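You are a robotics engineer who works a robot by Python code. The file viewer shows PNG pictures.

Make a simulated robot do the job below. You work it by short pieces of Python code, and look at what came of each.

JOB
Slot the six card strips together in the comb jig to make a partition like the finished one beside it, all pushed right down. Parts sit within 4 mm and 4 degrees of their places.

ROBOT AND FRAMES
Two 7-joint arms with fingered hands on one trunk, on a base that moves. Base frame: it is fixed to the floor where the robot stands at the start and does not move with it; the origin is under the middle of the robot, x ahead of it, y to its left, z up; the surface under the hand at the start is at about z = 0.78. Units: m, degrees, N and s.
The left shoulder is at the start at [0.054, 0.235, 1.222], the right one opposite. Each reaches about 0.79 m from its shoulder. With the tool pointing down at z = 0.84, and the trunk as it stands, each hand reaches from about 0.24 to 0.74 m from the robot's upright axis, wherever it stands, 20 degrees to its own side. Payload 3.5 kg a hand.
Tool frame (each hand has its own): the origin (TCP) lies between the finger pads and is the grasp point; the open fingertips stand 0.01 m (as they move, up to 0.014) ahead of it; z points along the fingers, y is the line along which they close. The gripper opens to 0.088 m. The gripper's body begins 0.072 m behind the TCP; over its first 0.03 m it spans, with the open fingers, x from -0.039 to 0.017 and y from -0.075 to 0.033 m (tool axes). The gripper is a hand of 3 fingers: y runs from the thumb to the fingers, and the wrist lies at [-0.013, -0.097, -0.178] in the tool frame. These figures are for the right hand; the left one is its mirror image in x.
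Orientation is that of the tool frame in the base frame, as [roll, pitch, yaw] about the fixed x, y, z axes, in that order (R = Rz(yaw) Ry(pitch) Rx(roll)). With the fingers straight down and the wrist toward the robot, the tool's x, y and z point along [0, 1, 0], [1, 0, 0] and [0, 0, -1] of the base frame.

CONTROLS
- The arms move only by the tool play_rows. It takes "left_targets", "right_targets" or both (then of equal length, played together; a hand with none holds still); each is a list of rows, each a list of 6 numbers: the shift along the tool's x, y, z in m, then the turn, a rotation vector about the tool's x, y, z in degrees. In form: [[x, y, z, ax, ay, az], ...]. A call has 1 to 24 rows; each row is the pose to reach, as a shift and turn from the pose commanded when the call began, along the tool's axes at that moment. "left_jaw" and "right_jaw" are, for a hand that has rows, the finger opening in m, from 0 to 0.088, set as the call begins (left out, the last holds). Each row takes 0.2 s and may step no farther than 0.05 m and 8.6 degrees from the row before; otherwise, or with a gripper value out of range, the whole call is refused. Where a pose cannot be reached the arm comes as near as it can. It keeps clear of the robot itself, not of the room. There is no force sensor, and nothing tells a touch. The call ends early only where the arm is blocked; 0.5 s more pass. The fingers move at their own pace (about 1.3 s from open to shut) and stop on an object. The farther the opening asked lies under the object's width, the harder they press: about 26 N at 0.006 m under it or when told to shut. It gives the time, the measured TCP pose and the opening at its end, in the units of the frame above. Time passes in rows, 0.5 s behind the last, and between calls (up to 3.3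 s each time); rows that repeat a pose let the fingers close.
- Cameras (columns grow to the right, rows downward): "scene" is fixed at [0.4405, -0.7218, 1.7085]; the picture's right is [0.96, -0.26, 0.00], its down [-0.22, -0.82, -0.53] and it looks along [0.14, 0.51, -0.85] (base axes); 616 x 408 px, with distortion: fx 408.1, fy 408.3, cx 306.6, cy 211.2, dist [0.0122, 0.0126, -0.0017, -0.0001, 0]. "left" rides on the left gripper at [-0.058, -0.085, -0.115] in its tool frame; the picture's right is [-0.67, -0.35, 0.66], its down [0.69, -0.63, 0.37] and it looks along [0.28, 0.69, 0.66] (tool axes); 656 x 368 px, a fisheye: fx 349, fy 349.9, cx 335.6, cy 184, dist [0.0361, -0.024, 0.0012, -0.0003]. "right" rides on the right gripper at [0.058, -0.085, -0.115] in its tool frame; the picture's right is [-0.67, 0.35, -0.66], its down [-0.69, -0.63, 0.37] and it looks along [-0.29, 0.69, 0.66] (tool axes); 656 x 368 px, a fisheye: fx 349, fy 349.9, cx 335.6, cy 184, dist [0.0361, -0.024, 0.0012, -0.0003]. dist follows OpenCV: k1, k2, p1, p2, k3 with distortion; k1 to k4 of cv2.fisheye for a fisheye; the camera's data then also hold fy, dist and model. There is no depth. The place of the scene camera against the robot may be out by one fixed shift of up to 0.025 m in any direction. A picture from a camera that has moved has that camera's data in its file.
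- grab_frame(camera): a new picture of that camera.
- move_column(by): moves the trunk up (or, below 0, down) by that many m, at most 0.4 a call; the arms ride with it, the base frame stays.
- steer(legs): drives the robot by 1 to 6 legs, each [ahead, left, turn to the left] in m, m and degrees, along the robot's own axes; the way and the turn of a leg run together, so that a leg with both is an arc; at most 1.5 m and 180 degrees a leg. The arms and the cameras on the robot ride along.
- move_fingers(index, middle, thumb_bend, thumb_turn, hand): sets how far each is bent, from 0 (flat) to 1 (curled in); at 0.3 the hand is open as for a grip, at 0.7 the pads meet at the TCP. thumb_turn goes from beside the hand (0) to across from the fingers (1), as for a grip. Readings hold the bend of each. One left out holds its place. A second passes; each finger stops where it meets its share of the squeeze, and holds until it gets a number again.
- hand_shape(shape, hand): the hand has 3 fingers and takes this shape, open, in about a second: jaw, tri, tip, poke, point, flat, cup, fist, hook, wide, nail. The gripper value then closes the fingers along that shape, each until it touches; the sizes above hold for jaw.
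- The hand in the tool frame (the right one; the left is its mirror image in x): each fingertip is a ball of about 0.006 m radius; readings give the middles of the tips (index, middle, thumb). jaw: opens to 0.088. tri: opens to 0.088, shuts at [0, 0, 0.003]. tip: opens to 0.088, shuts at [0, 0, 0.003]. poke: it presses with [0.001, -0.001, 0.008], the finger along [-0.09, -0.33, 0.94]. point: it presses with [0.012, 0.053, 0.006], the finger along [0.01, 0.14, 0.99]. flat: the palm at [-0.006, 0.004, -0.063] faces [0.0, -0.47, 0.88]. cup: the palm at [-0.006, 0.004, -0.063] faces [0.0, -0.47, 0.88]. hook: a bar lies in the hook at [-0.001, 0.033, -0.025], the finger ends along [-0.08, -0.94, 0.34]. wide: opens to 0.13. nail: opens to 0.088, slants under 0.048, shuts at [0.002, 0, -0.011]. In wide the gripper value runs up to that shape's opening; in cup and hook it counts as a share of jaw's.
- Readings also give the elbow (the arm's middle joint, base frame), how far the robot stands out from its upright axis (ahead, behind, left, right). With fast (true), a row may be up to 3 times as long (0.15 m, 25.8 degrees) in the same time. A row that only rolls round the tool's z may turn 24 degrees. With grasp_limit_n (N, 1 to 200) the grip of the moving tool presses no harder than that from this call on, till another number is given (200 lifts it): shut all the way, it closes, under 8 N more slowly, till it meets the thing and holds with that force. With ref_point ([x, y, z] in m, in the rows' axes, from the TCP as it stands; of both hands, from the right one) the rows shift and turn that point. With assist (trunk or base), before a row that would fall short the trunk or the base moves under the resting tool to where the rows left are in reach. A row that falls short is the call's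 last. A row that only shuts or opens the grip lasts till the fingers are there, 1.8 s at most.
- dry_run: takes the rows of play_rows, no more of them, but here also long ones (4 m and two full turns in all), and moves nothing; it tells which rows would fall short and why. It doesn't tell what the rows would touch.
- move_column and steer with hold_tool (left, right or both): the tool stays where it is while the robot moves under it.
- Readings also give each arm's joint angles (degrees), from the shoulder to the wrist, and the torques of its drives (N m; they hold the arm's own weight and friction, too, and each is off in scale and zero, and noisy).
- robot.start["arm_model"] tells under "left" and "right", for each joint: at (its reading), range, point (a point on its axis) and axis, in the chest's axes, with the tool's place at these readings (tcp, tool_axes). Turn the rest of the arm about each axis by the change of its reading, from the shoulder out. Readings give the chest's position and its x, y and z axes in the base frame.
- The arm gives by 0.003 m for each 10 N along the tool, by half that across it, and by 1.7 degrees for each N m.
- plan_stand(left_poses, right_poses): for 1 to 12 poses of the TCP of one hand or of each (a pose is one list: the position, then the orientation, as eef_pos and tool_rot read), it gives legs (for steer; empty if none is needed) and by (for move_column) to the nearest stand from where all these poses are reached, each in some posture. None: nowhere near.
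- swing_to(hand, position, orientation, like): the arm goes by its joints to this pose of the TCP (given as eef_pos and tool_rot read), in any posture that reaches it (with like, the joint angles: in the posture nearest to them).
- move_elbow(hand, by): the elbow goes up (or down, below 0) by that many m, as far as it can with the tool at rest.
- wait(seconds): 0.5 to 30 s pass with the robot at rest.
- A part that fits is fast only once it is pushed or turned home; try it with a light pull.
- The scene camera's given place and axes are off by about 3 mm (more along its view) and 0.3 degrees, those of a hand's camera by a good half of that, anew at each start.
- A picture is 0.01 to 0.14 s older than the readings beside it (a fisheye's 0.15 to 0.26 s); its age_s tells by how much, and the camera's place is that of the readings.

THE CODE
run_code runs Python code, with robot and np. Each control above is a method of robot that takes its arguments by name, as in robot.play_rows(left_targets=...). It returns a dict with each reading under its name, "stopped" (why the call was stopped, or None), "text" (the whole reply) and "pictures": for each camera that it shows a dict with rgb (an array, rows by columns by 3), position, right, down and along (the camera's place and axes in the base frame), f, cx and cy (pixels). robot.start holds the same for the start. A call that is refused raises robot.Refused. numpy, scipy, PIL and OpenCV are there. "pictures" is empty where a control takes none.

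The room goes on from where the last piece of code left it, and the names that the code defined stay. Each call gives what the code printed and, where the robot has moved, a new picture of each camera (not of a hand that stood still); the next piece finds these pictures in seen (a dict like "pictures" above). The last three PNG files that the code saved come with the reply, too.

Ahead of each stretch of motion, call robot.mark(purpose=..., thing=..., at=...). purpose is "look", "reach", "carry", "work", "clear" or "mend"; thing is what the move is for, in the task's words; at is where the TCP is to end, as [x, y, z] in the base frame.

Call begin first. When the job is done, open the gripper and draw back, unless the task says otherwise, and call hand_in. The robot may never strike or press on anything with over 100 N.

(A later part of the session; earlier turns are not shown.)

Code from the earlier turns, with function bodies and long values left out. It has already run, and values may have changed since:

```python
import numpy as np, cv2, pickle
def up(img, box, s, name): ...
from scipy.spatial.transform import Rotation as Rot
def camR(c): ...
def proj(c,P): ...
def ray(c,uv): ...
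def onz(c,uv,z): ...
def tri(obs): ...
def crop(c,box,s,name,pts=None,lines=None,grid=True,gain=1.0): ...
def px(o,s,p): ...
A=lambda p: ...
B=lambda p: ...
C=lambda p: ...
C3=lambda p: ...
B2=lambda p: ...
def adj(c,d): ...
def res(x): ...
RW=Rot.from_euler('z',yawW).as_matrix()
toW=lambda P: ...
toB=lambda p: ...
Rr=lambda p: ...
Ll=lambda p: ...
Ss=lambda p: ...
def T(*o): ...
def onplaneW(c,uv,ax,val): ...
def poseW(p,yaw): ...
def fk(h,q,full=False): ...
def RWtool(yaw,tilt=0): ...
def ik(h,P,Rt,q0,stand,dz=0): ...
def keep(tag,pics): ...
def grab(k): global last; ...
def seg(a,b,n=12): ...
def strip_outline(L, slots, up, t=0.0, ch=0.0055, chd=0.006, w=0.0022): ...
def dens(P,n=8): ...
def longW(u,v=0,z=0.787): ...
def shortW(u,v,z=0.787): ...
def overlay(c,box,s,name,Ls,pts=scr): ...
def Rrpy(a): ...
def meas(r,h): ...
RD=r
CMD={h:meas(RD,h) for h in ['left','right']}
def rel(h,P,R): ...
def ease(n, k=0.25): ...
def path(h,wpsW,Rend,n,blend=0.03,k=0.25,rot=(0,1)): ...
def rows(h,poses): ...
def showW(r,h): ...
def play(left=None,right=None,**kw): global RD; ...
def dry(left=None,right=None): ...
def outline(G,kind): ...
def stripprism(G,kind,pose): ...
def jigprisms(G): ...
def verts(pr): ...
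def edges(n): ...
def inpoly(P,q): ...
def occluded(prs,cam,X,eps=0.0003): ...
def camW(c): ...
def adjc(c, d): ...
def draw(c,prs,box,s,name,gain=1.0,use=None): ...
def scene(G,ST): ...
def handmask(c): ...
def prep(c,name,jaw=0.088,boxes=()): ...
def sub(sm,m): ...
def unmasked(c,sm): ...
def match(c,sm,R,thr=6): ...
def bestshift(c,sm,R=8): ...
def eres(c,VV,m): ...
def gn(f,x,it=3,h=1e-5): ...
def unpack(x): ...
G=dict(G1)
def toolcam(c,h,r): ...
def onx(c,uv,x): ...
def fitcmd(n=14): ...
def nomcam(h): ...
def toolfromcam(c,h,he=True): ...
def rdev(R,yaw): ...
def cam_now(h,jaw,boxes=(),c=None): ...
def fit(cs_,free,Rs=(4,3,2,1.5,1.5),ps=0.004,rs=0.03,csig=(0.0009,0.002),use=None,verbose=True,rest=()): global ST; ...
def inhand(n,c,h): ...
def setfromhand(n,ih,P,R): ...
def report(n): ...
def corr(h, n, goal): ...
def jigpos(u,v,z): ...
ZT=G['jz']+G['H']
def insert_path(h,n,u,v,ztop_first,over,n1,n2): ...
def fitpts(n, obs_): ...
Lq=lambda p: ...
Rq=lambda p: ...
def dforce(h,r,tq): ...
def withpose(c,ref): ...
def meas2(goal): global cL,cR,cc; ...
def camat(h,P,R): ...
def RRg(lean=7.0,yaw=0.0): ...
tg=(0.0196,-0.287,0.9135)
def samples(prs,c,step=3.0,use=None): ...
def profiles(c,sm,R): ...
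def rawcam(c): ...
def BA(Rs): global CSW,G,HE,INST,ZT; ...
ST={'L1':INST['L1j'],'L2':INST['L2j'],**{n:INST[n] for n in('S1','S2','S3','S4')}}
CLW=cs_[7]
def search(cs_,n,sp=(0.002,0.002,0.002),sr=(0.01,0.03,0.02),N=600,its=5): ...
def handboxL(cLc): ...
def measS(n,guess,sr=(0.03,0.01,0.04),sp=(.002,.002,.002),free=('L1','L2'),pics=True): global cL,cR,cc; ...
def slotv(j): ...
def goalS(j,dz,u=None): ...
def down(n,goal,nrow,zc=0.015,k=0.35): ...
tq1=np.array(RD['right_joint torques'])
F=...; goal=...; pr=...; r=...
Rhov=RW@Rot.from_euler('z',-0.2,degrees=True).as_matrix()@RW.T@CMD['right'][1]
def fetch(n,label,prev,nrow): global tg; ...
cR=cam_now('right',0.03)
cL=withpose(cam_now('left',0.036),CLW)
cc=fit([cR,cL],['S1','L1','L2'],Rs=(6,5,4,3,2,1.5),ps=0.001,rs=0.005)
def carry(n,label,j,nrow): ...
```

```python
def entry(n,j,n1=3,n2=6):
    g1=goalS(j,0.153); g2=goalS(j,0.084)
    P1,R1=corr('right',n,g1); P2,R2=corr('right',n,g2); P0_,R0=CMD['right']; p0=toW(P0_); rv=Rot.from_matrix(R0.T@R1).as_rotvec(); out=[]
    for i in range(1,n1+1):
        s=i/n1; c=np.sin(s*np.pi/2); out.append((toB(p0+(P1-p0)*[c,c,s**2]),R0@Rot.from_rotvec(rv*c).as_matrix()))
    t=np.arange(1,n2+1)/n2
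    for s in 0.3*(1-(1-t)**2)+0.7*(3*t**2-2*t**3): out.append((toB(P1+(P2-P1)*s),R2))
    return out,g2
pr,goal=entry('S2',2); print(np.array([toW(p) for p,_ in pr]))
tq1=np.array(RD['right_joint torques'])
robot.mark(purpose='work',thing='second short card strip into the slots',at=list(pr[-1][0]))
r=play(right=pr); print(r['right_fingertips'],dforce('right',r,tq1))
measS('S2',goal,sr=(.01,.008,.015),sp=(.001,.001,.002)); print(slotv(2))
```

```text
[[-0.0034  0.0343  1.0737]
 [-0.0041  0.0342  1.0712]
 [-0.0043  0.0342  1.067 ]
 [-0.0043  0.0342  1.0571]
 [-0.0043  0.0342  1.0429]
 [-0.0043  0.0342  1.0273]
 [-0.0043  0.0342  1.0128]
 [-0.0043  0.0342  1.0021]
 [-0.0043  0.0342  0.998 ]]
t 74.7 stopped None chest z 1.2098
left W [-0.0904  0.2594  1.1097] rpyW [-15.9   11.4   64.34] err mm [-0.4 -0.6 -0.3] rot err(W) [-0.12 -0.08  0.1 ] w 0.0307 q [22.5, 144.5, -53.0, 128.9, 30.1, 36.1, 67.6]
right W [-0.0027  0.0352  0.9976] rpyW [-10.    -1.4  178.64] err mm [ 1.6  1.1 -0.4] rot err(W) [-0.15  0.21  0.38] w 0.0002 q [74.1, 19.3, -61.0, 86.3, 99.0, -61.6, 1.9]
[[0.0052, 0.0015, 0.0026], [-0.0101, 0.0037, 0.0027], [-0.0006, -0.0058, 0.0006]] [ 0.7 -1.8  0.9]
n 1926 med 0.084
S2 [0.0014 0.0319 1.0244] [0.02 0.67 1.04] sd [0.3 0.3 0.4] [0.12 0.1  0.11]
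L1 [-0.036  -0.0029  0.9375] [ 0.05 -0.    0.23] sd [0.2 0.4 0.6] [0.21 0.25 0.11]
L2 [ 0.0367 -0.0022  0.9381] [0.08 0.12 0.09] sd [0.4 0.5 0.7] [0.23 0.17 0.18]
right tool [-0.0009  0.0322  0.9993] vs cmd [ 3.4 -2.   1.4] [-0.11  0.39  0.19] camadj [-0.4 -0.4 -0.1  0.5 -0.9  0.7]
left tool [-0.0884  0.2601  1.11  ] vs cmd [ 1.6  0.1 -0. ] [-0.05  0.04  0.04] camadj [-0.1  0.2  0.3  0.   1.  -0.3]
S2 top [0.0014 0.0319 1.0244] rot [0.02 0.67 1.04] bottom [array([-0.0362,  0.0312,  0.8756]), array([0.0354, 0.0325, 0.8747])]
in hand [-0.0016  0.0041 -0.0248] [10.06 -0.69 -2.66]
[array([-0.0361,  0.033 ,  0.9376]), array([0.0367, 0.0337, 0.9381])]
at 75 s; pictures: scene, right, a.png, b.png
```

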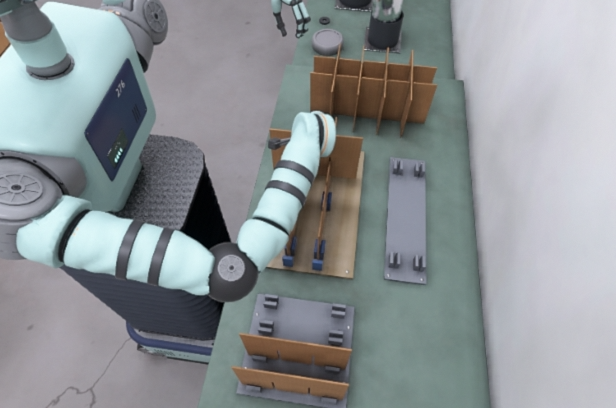

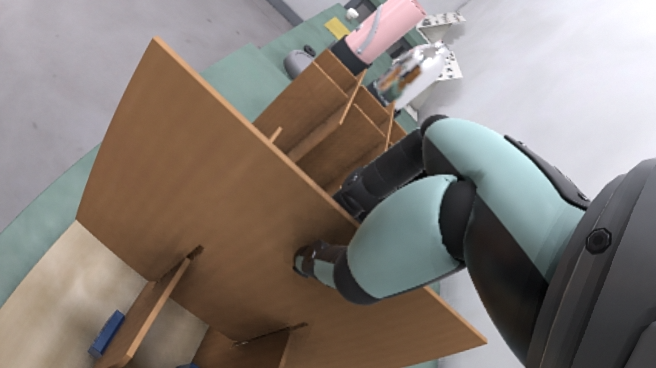

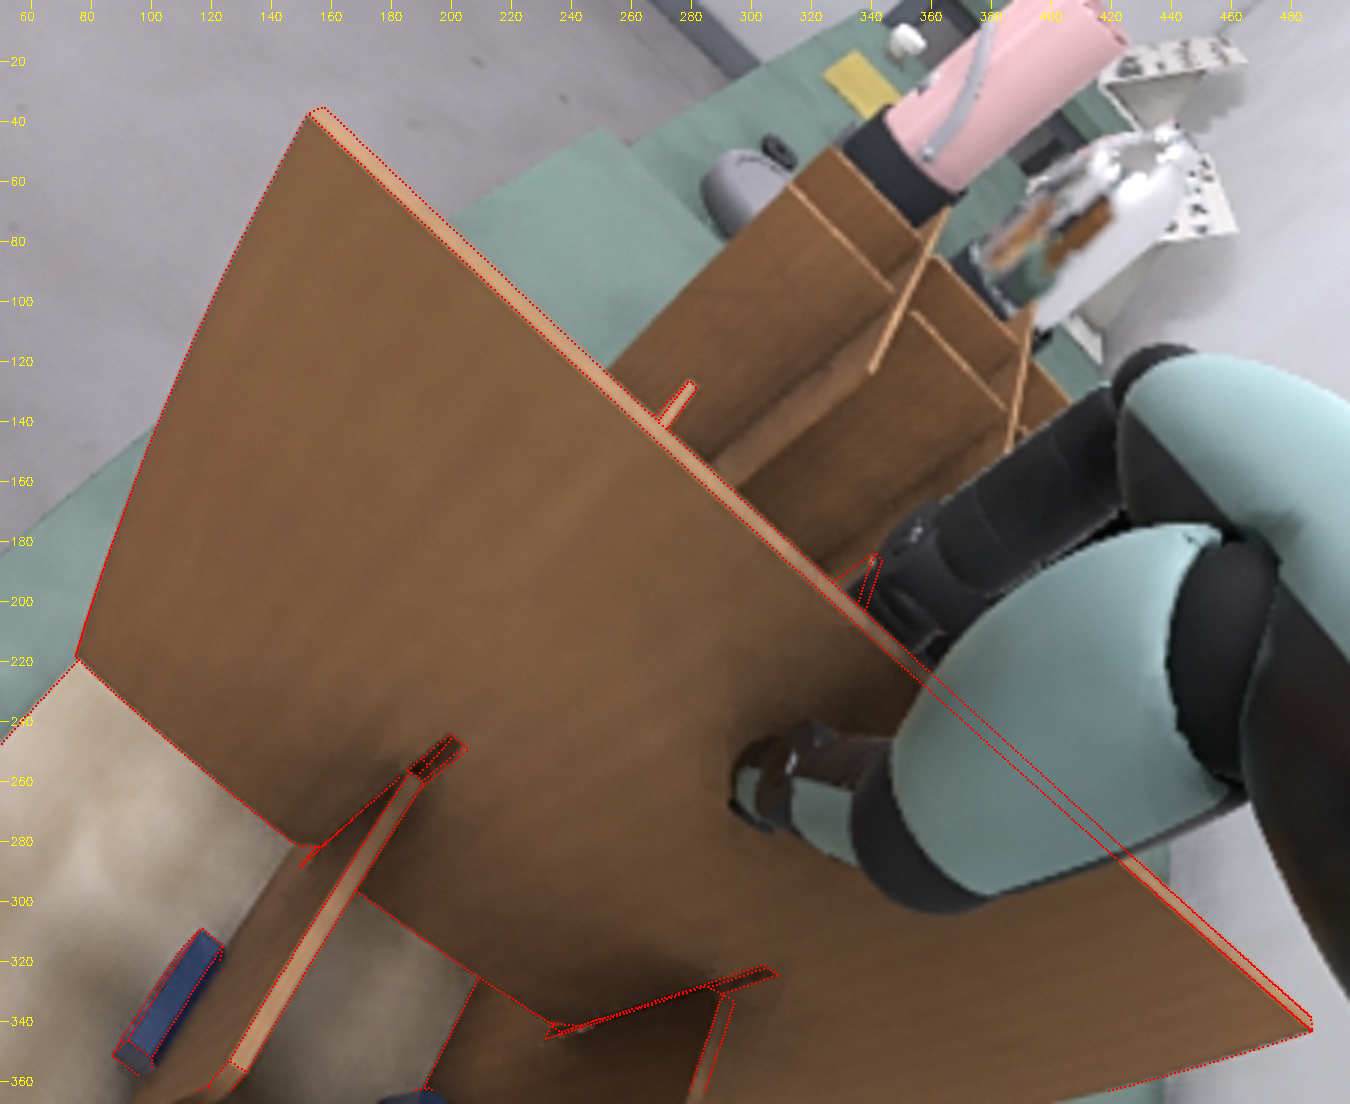

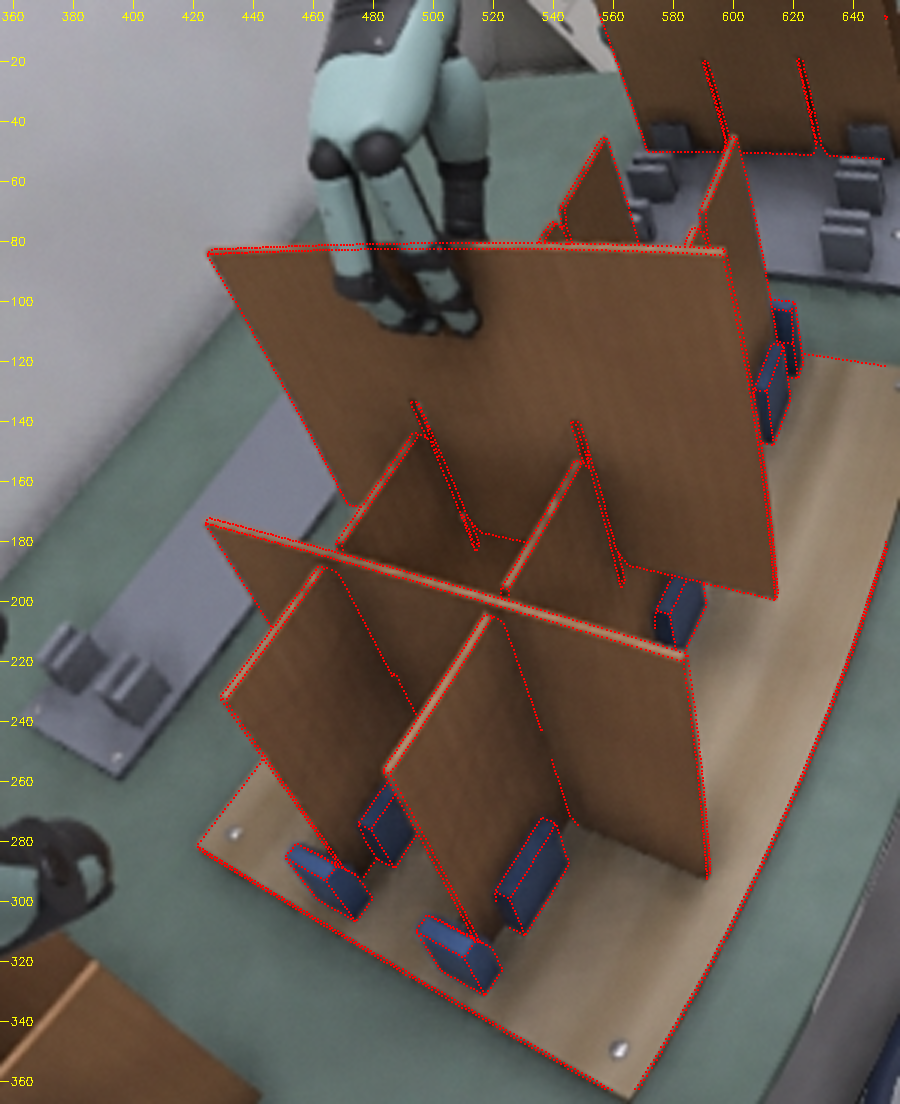

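```python
def home(n,label,j,gain=0.6):
    goal=goalS(j,0.058); p=ST[n][1]; z=goal[2]; goal=p+(goal-p)*gain; goal[2]=z
    pr=down(n,goal,4,zc=0.006)
    robot.mark(purpose='work',thing=label+' right down',at=list(pr[-1][0]-[0,0,0.06]))
    r=play(right=pr); F=dforce('right',r,tq1); print(r['right_fingertips'],F)
    measS(n,goal,sr=(.005,.005,.005),sp=(.001,.001,.003),pics=False)
    if F[2]<8 and abs(ST[n][1][2]-goal[2])<0.003:
        goal=goalS(j,-0.002); p=ST[n][1]; z=goal[2]; goal=p+(goal-p)*gain; goal[2]=z; pr=down(n,goal,7)
        r=play(right=pr); F=dforce('right',r,tq1); print(r['right_fingertips'],F)
        measS(n,goalS(j,0),sr=(.005,.005,.005),sp=(.001,.001,.003))
home('S2','second short card strip',2)
```

```text
t 75.9 stopped None chest z 1.2098
left W [-0.0904  0.2595  1.1097] rpyW [-15.9   11.4   64.34] err mm [-0.4 -0.5 -0.3] rot err(W) [-0.12 -0.08  0.1 ] w 0.0307 q [22.5, 144.5, -53.0, 128.9, 30.1, 36.1, 67.6]
right W [-0.0032  0.0338  0.9697] rpyW [-10.    -1.1  177.94] err mm [ 1.6 -1.3  0.2] rot err(W) [-0.15  0.31  0.09] w 0.0002 q [71.1, 18.3, -62.3, 85.5, 95.3, -59.1, 0.2]
[[0.0052, 0.0015, 0.0026], [-0.0095, 0.0045, 0.0017], [-0.0006, -0.0058, 0.0006]] [ 1.4 -1.9  0.8]
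n 1964 med 0.081
S2 [0.0001 0.0326 0.9948] [0.26 0.14 0.69] sd [0.3 0.3 0.4] [0.12 0.11 0.12]
L1 [-0.0363 -0.0028  0.9375] [ 0.06 -0.04  0.27] sd [0.2 0.4 0.6] [0.2  0.24 0.09]
L2 [ 0.0359 -0.0024  0.9374] [0.02 0.11 0.1 ] sd [0.5 0.5 0.7] [0.23 0.27 0.17]
right tool [-0.002   0.0331  0.9697] vs cmd [ 2.8 -2.   0.2] [-0.11  0.27  0.17] camadj [-0.3  0.   0.1  0.1 -0.3 -0.5]
left tool [-0.0886  0.2601  1.1101] vs cmd [1.4 0.1 0.1] [-0.06  0.01  0.05] camadj [-0.1  0.2  0.5 -0.1  1.1 -0.5]
S2 top [0.0001 0.0326 0.9948] rot [0.26 0.14 0.69] bottom [array([-0.0361,  0.0329,  0.8456]), array([0.0355, 0.0338, 0.8455])]
in hand [-0.0016  0.004  -0.0248] [ 9.8  -0.69 -2.75]
t 77.7 stopped None chest z 1.2099
left W [-0.0902  0.2594  1.1097] rpyW [-15.9   11.4   64.34] err mm [-0.2 -0.6 -0.3] rot err(W) [-0.12 -0.08  0.1 ] w 0.0307 q [22.5, 144.5, -53.0, 128.9, 30.1, 36.0, 67.6]
right W [-0.004   0.0349  0.9121] rpyW [-10.1   -0.6  177.54] err mm [ 1.  -0.5  1.4] rot err(W) [ 0.09 -0.11 -0.02] w 0.0002 q [65.5, 15.6, -64.3, 81.0, 90.9, -54.6, -6.1]
[[0.0052, 0.0015, 0.0026], [-0.0095, 0.0045, 0.0017], [0.0006, -0.0062, 0.0015]] [ 5.1 -1.3  5.8]
n 2081 med 0.087
S2 [-0.0009  0.0329  0.9385] [-0.01 -0.35  1.18] sd [0.3 0.3 0.2] [0.15 0.1  0.12]
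L1 [-0.0364 -0.0032  0.9377] [-0.02 -0.27  0.21] sd [0.2 0.3 0.3] [0.16 0.18 0.08]
L2 [ 0.0359 -0.0019  0.9371] [0.04 0.08 0.1 ] sd [0.6 0.7 0.5] [0.23 0.27 0.18]
right tool [-0.0027  0.0333  0.913 ] vs cmd [ 2.3 -2.1  2.3] [-0.04 -0.04  0.04] camadj [-0.   0.2 -0.2  0.1 -0.4  1. ]
left tool [-0.0893  0.2598  1.1097] vs cmd [ 0.7 -0.2 -0.3] [-0.02 -0.14  0.04] camadj [-0.   0.2  0.2  0.4  0.2 -0.3]
S2 top [-0.0009  0.0329  0.9385] rot [-0.01 -0.35  1.18] bottom [array([-0.0358,  0.0322,  0.789 ]), array([0.0358, 0.0337, 0.7894])]
in hand [-0.0015  0.0041 -0.0252] [ 9.98 -0.7  -3.67]
at 78 s; pictures: scene, right, a.png, b.png
```

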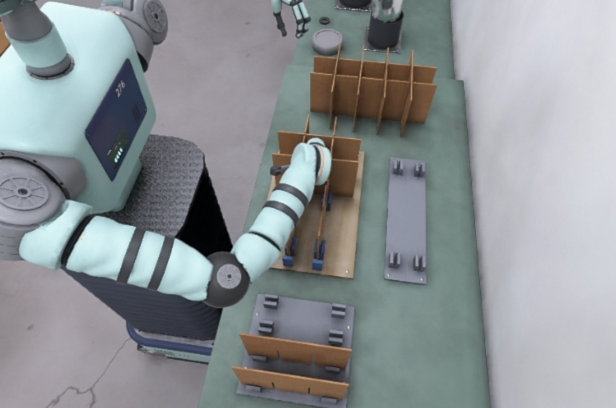

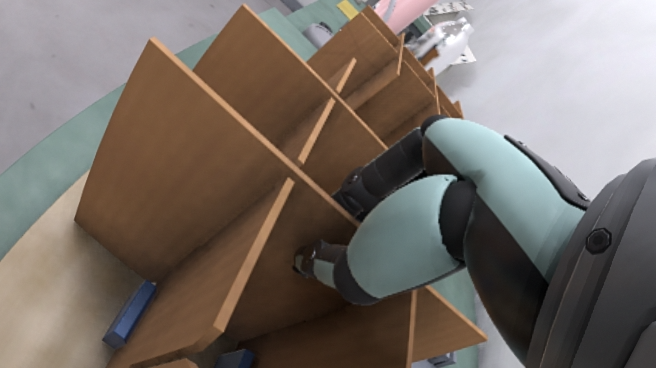

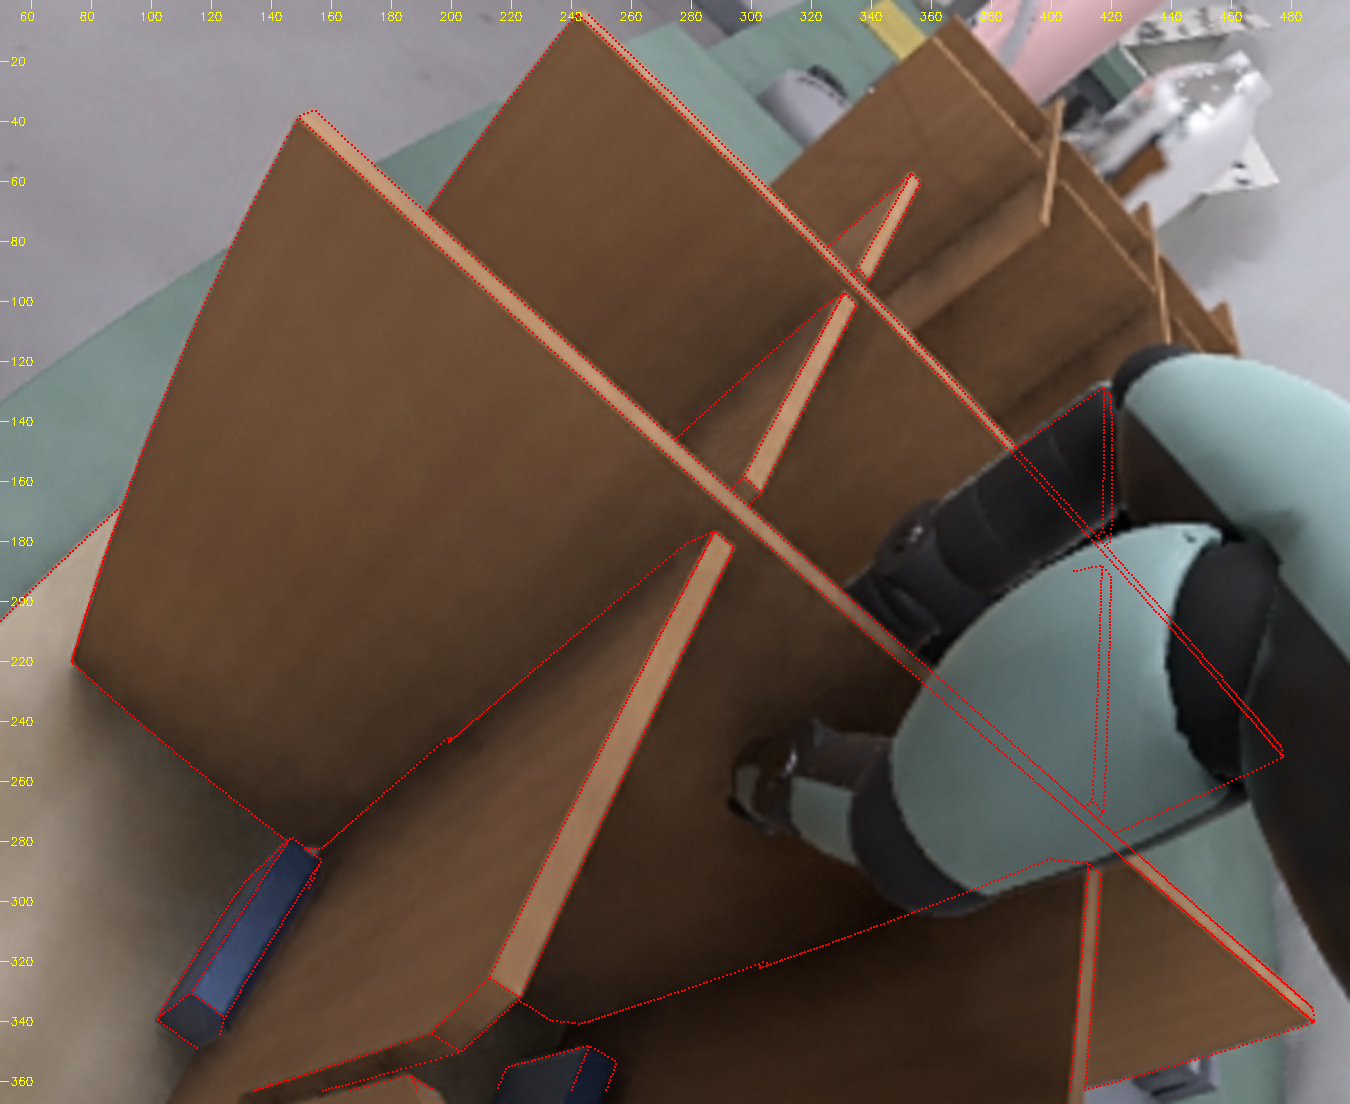

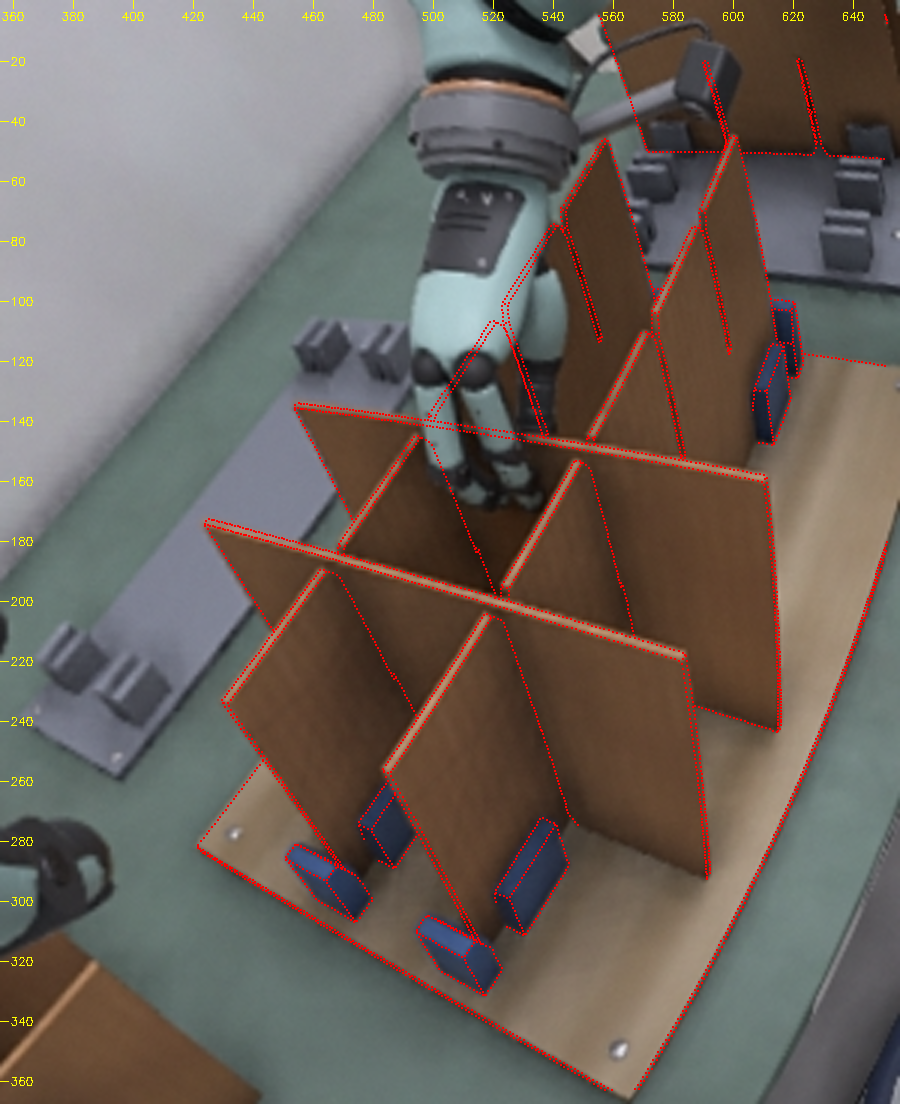

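```python
Rhov=RW@Rot.from_euler('z',-0.8,degrees=True).as_matrix()@Rot.from_euler('y',0.8,degrees=True).as_matrix()@RW.T@RRg(8.7)
fetch('S3','third short card strip','second short card strip',23)
cR=cam_now('right',0.03); cL=withpose(cam_now('left',0.036),CLW); handboxL(cL)
cc=fit([cR,cL],['S1','S2','L1','L2'],Rs=(6,5,4,3,2,1.5),ps=0.001,rs=0.005)
draw(cc[0],scene(G,ST),(0,0,500,368),3,'a.png')
```

```text
every row is in reach
right fingertips a
t 79.3 stopped None chest z 1.2098
left W [-0.0904  0.2595  1.1097] rpyW [-15.9   11.4   64.34] err mm [-0.4 -0.5 -0.3] rot err(W) [-0.12 -0.08  0.1 ] w 0.0307 q [22.5, 144.5, -53.0, 128.9, 30.1, 36.1, 67.7]
right W [-0.0024  0.0345  0.91  ] rpyW [-10.    -0.7  177.54] err mm [ 2.6 -0.9 -0.7] rot err(W) [-0.   -0.01 -0.02] w 0.0273 q [65.3, 15.6, -64.4, 80.9, 90.8, -54.5, -6.3]
t 84.9 stopped None chest z 1.2095
left W [-0.0897  0.2582  1.1099] rpyW [-15.9   11.2   64.34] err mm [ 0.3 -1.8 -0.1] rot err(W) [ 0.06 -0.17  0.1 ] w 0.0307 q [22.4, 144.3, -53.0, 128.7, 30.0, 36.1, 67.7]
right W [ 0.0206 -0.4074  0.9139] rpyW [ -7.1   -0.2  179.84] err mm [ 0.7 -0.8  0.4] rot err(W) [ 0.1   0.2  -0.16] w 0.0275 q [38.4, 66.8, -39.8, 88.2, 139.6, -81.6, -53.4]
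[[0.0053, 0.0201, 0.0029], [-0.0092, 0.0196, 0.0028], [0.0, -0.0203, 0.0035]]
n 2778 med 0.101
S1 [-0.0001  0.1052  0.9378] [-0.03  0.11  0.36] sd [0.6 0.5 0.7] [0.19 0.24 0.18]
S2 [-0.001  0.033  0.938] [-0.05 -0.26  1.27] sd [0.4 0.5 0.5] [0.27 0.21 0.22]
L1 [-0.0359 -0.0029  0.9381] [-0.01 -0.11  0.13] sd [0.4 0.6 0.7] [0.21 0.19 0.12]
L2 [ 0.0363 -0.0015  0.9376] [-0.01  0.07  0.07] sd [0.4 0.5 0.6] [0.2  0.25 0.14]
right tool [ 0.0205 -0.4066  0.9137] vs cmd [ 0.6 -0.   0.2] [ 0.11  0.11 -0.16] camadj [-0.6 -0.9 -0.2  0.3  0.2 -0.9]
left tool [-0.0895  0.2588  1.1101] vs cmd [ 0.5 -1.2  0.1] [ 0.01 -0.15  0.03] camadj [ 0.6 -0.2  0.3  1.   0.4 -0.2]
at 85 s; pictures: scene, right, a.png
```

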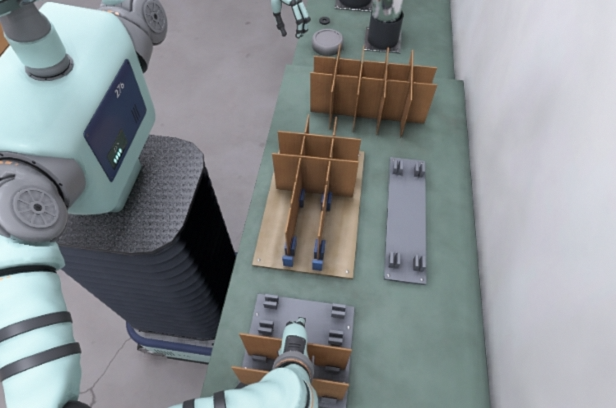

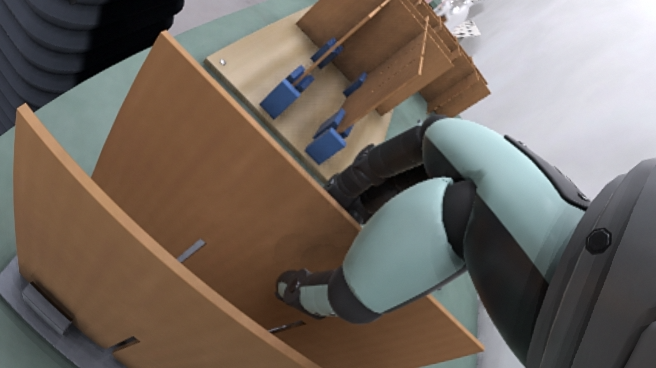

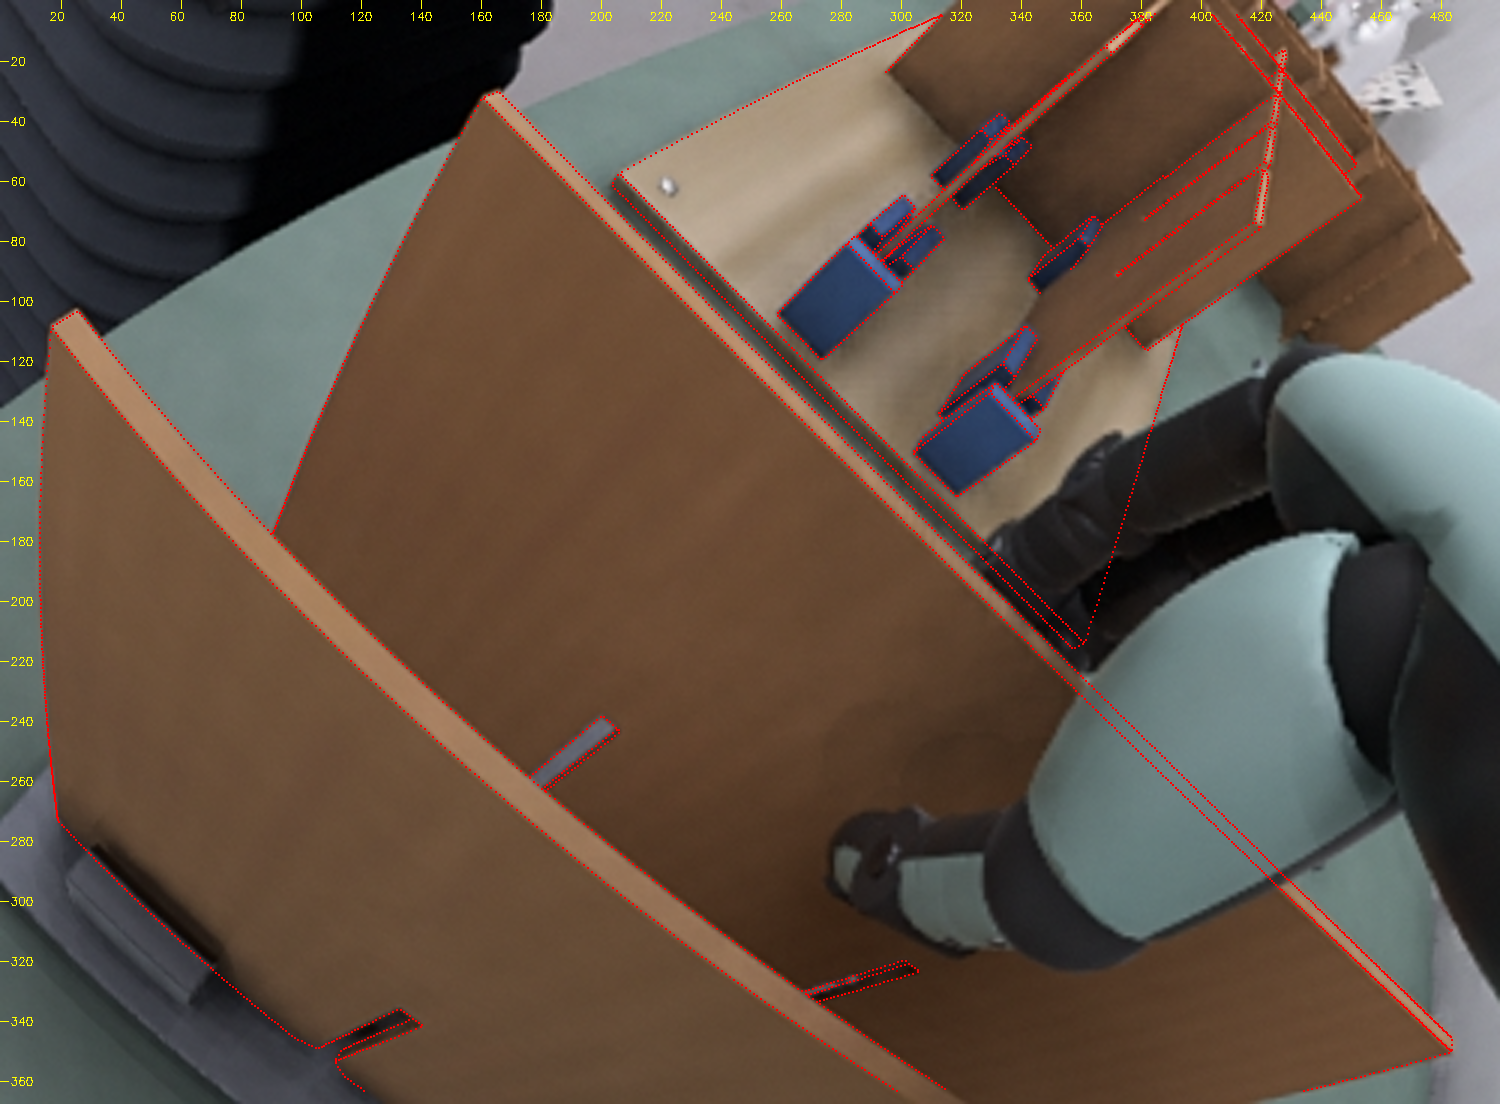

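```python
carry('S3','third short card strip',1,21)
```

```text
t 86.6 stopped None chest z 1.2095
left W [-0.0896  0.2581  1.1098] rpyW [-15.9   11.2   64.34] err mm [ 0.4 -1.9 -0.2] rot err(W) [ 0.06 -0.17  0.1 ] w 0.0307 q [22.4, 144.3, -53.0, 128.7, 30.0, 36.1, 67.7]
right W [ 0.0209 -0.4073  0.9139] rpyW [ -7.1   -0.2  179.84] err mm [ 1.  -0.7  0.4] rot err(W) [ 0.1   0.2  -0.16] w 0.0 q [38.5, 66.8, -39.8, 88.2, 139.5, -81.6, -53.3]
[[0.0046, 0.0036, 0.0045], [-0.009, 0.0045, 0.0032], [-0.0007, -0.0064, 0.0023]]
every row is in reach
right fingertips a
t 92.0 stopped None chest z 1.2093
left W [-0.0908  0.2586  1.1097] rpyW [-15.9   11.4   64.34] err mm [-0.8 -1.4 -0.3] rot err(W) [-0.12 -0.08  0.1 ] w 0.0307 q [22.5, 144.4, -53.1, 128.8, 30.1, 36.1, 67.6]
right W [-0.0014 -0.0375  1.072 ] rpyW [ -8.8   -0.6  179.04] err mm [ 1.4 -0.5 -2.5] rot err(W) [ 0.1  -0.2  -0.17] w 0.0 q [80.1, 34.4, -59.0, 98.0, 111.8, -66.2, 4.4]
[[0.0049, 0.0029, 0.0039], [-0.0123, 0.0049, 0.0028], [-0.0022, -0.0059, 0.0018]]
n 2255 med 0.084
S3 [ 0.0005 -0.0393  1.0973] [ 2.31 -1.94  2.44] sd [0.4 0.4 0.4] [0.11 0.1  0.11]
L1 [-0.0358 -0.0029  0.938 ] [ 0.   -0.06  0.12] sd [0.3 0.6 0.6] [0.23 0.13 0.12]
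L2 [ 0.0363 -0.0015  0.9375] [0.03 0.07 0.09] sd [0.4 0.4 0.7] [0.23 0.26 0.18]
right tool [-0.0009 -0.0383  1.0728] vs cmd [ 1.8 -1.3 -1.7] [ 0.06 -0.32 -0.13] camadj [ 0.1  0.  -0.  -0.1 -0.3 -0.2]
left tool [-0.0892  0.2596  1.1096] vs cmd [ 0.8 -0.4 -0.4] [ 0.01 -0.14  0.03] camadj [-0.   0.2  0.2  0.3  0.2 -0.2]
S3 top [ 0.0005 -0.0393  1.0973] rot [ 2.31 -1.94  2.44] bottom [array([-0.0304, -0.0347,  0.947 ]), array([ 0.0412, -0.0317,  0.9495])]
in hand [-0.0012  0.0028 -0.0244] [ 6.45 -2.14 -3.56]
[array([-0.0357, -0.0388,  0.938 ]), array([ 0.0363, -0.0374,  0.9374])]
at 92 s; pictures: scene, right, a.png, b.png
```

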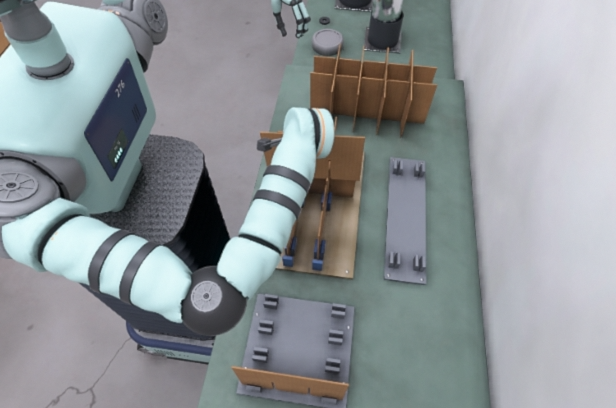

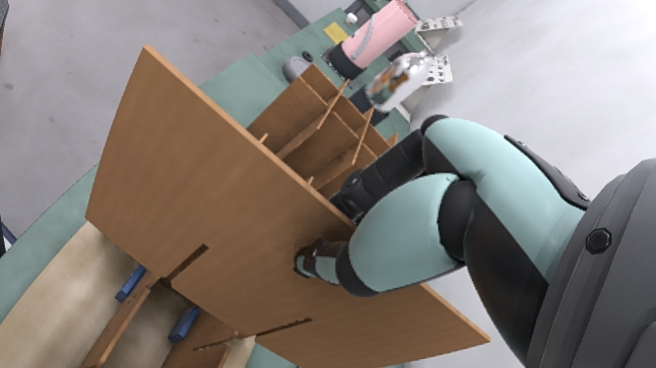

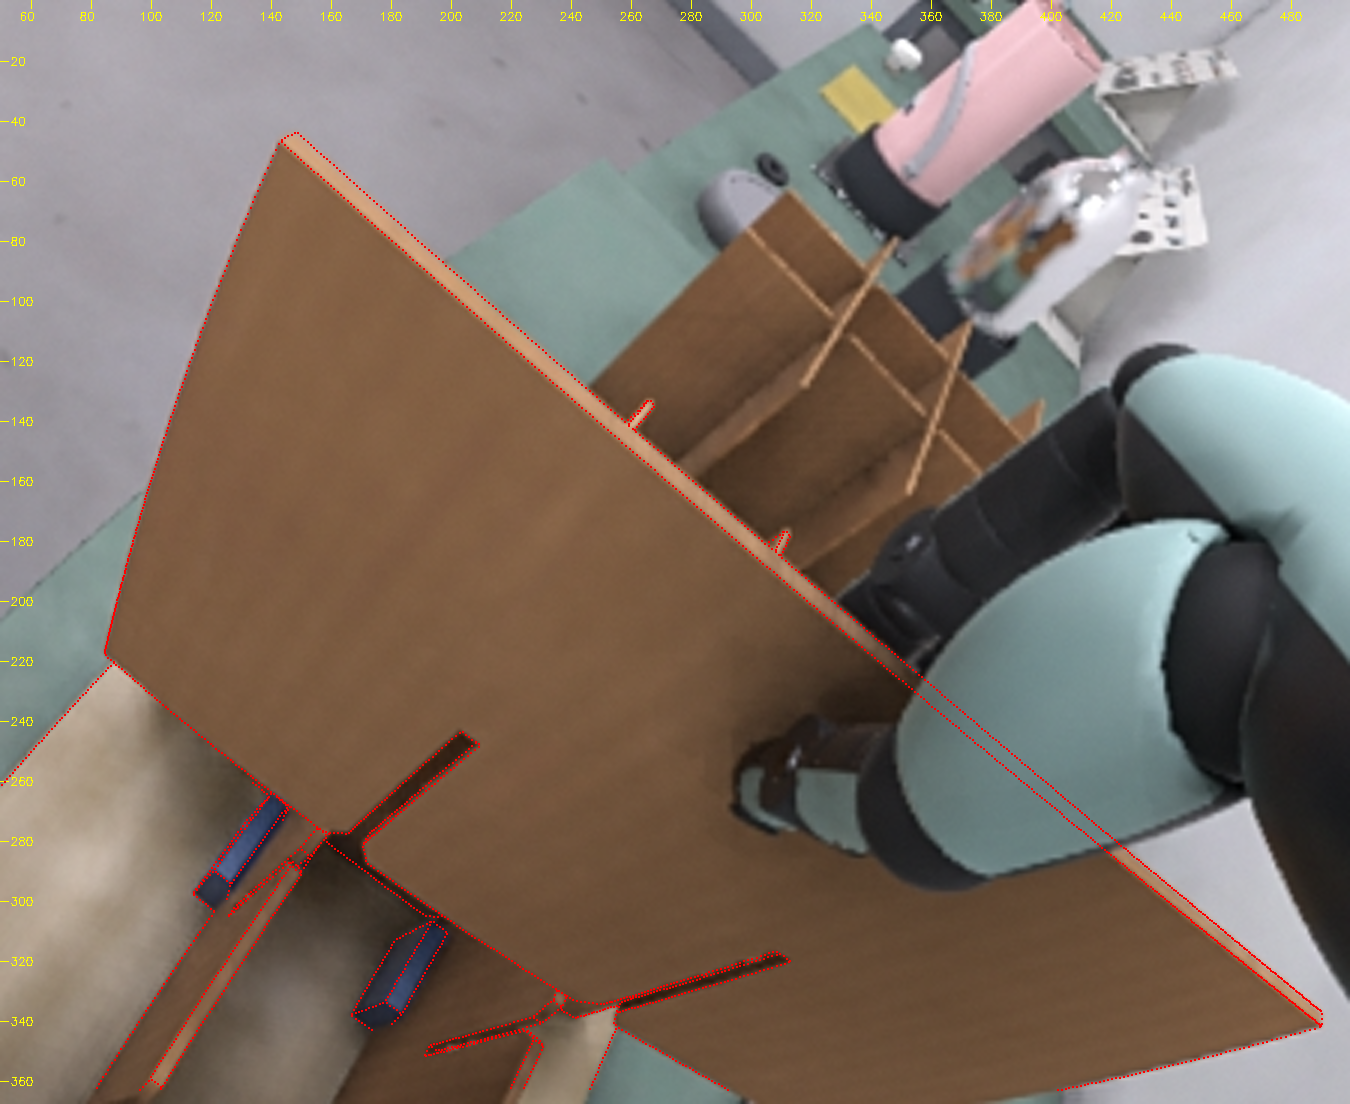

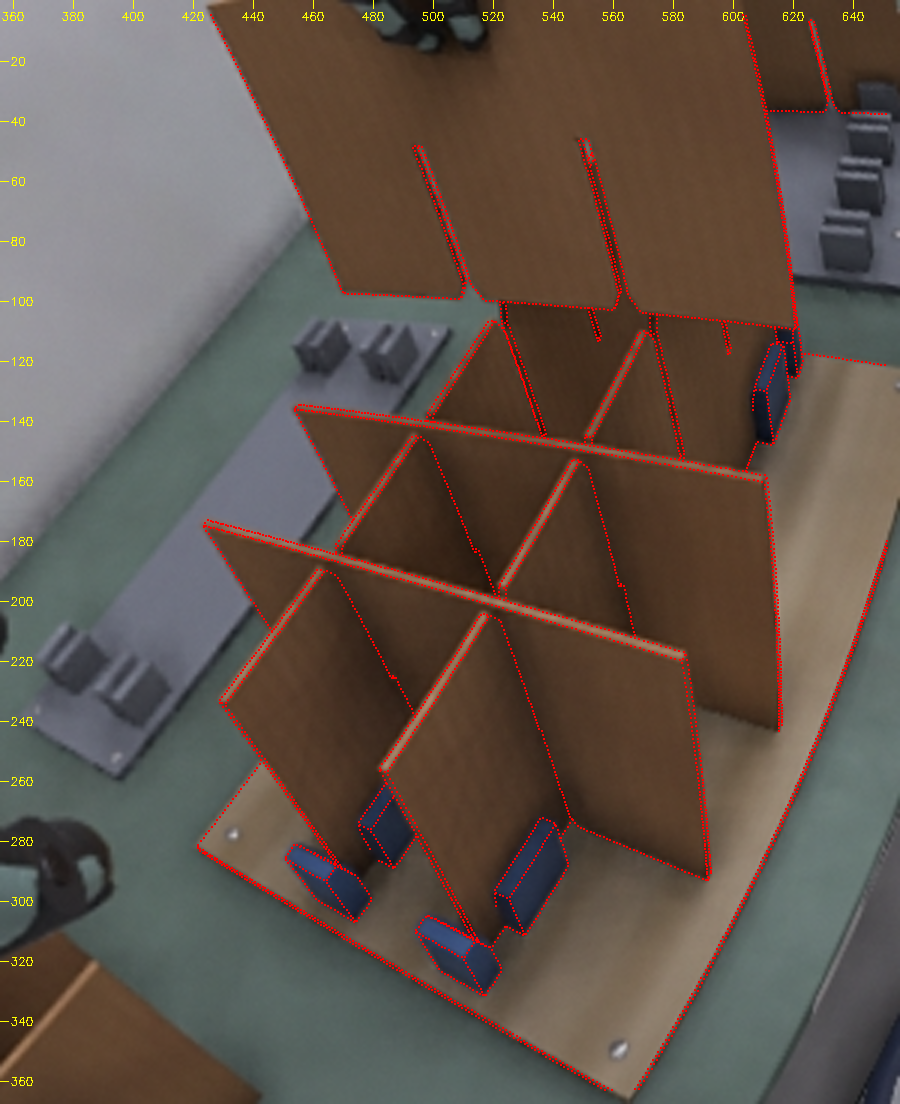

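```python
pr,goal=entry('S3',1,n1=4)
tq1=np.array(RD['right_joint torques'])
robot.mark(purpose='work',thing='third short card strip into the slots',at=list(pr[-1][0]))
r=play(right=pr); print(r['right_fingertips'],dforce('right',r,tq1))
measS('S3',goal,sr=(.01,.008,.015),sp=(.001,.001,.002)); print(slotv(1))
```

```text
t 94.4 stopped None chest z 1.2093
left W [-0.0907  0.2587  1.1097] rpyW [-15.9   11.4   64.34] err mm [-0.7 -1.3 -0.3] rot err(W) [-0.12 -0.08  0.1 ] w 0.0307 q [22.5, 144.4, -53.1, 128.8, 30.1, 36.1, 67.6]
right W [-0.0018 -0.0374  0.998 ] rpyW [ -6.3   -2.6  177.34] err mm [ 1.8 -0.8 -1.3] rot err(W) [-0.03 -0.06  0.02] w 0.0 q [74.0, 31.4, -63.3, 95.6, 104.8, -62.8, 2.9]
[[0.0047, 0.0016, 0.0032], [-0.0082, 0.0052, 0.0034], [-0.0031, -0.0054, 0.002]] [ 1.2 -0.6  1.6]
n 1761 med 0.101
S3 [-0.0013 -0.0437  1.0261] [-0.7  -1.28  6.19] sd [0.4 0.5 0.4] [0.19 0.15 0.2 ]
L1 [-0.035  -0.0029  0.9382] [-0.04  0.25  0.16] sd [0.3 0.5 0.6] [0.22 0.12 0.09]
L2 [ 0.0359 -0.0012  0.9376] [-0.    0.08  0.37] sd [0.5 0.6 0.7] [0.23 0.28 0.16]
right tool [-0.0023 -0.0363  0.9982] vs cmd [ 1.3  0.4 -1.1] [ 0.07 -0.29 -0.04] camadj [ 0.4  0.3 -0.2 -0.2  1.  -1.1]
left tool [-0.0904  0.2595  1.1096] vs cmd [-0.4 -0.5 -0.4] [ 0.04 -0.29  0.04] camadj [ 0.1  0.2  0.1  0.8 -0.5  0. ]
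S3 top [-0.0013 -0.0437  1.0261] rot [-0.7  -1.28  6.19] bottom [array([-0.0335, -0.0492,  0.8761]), array([ 0.0377, -0.0415,  0.8777])]
in hand [-0.0002 -0.0042 -0.0286] [ 7.25 -3.17 -9.09]
[array([-0.0349, -0.0388,  0.9383]), array([ 0.0361, -0.037 ,  0.9376])]
at 94 s; pictures: scene, right, a.png, b.png
```

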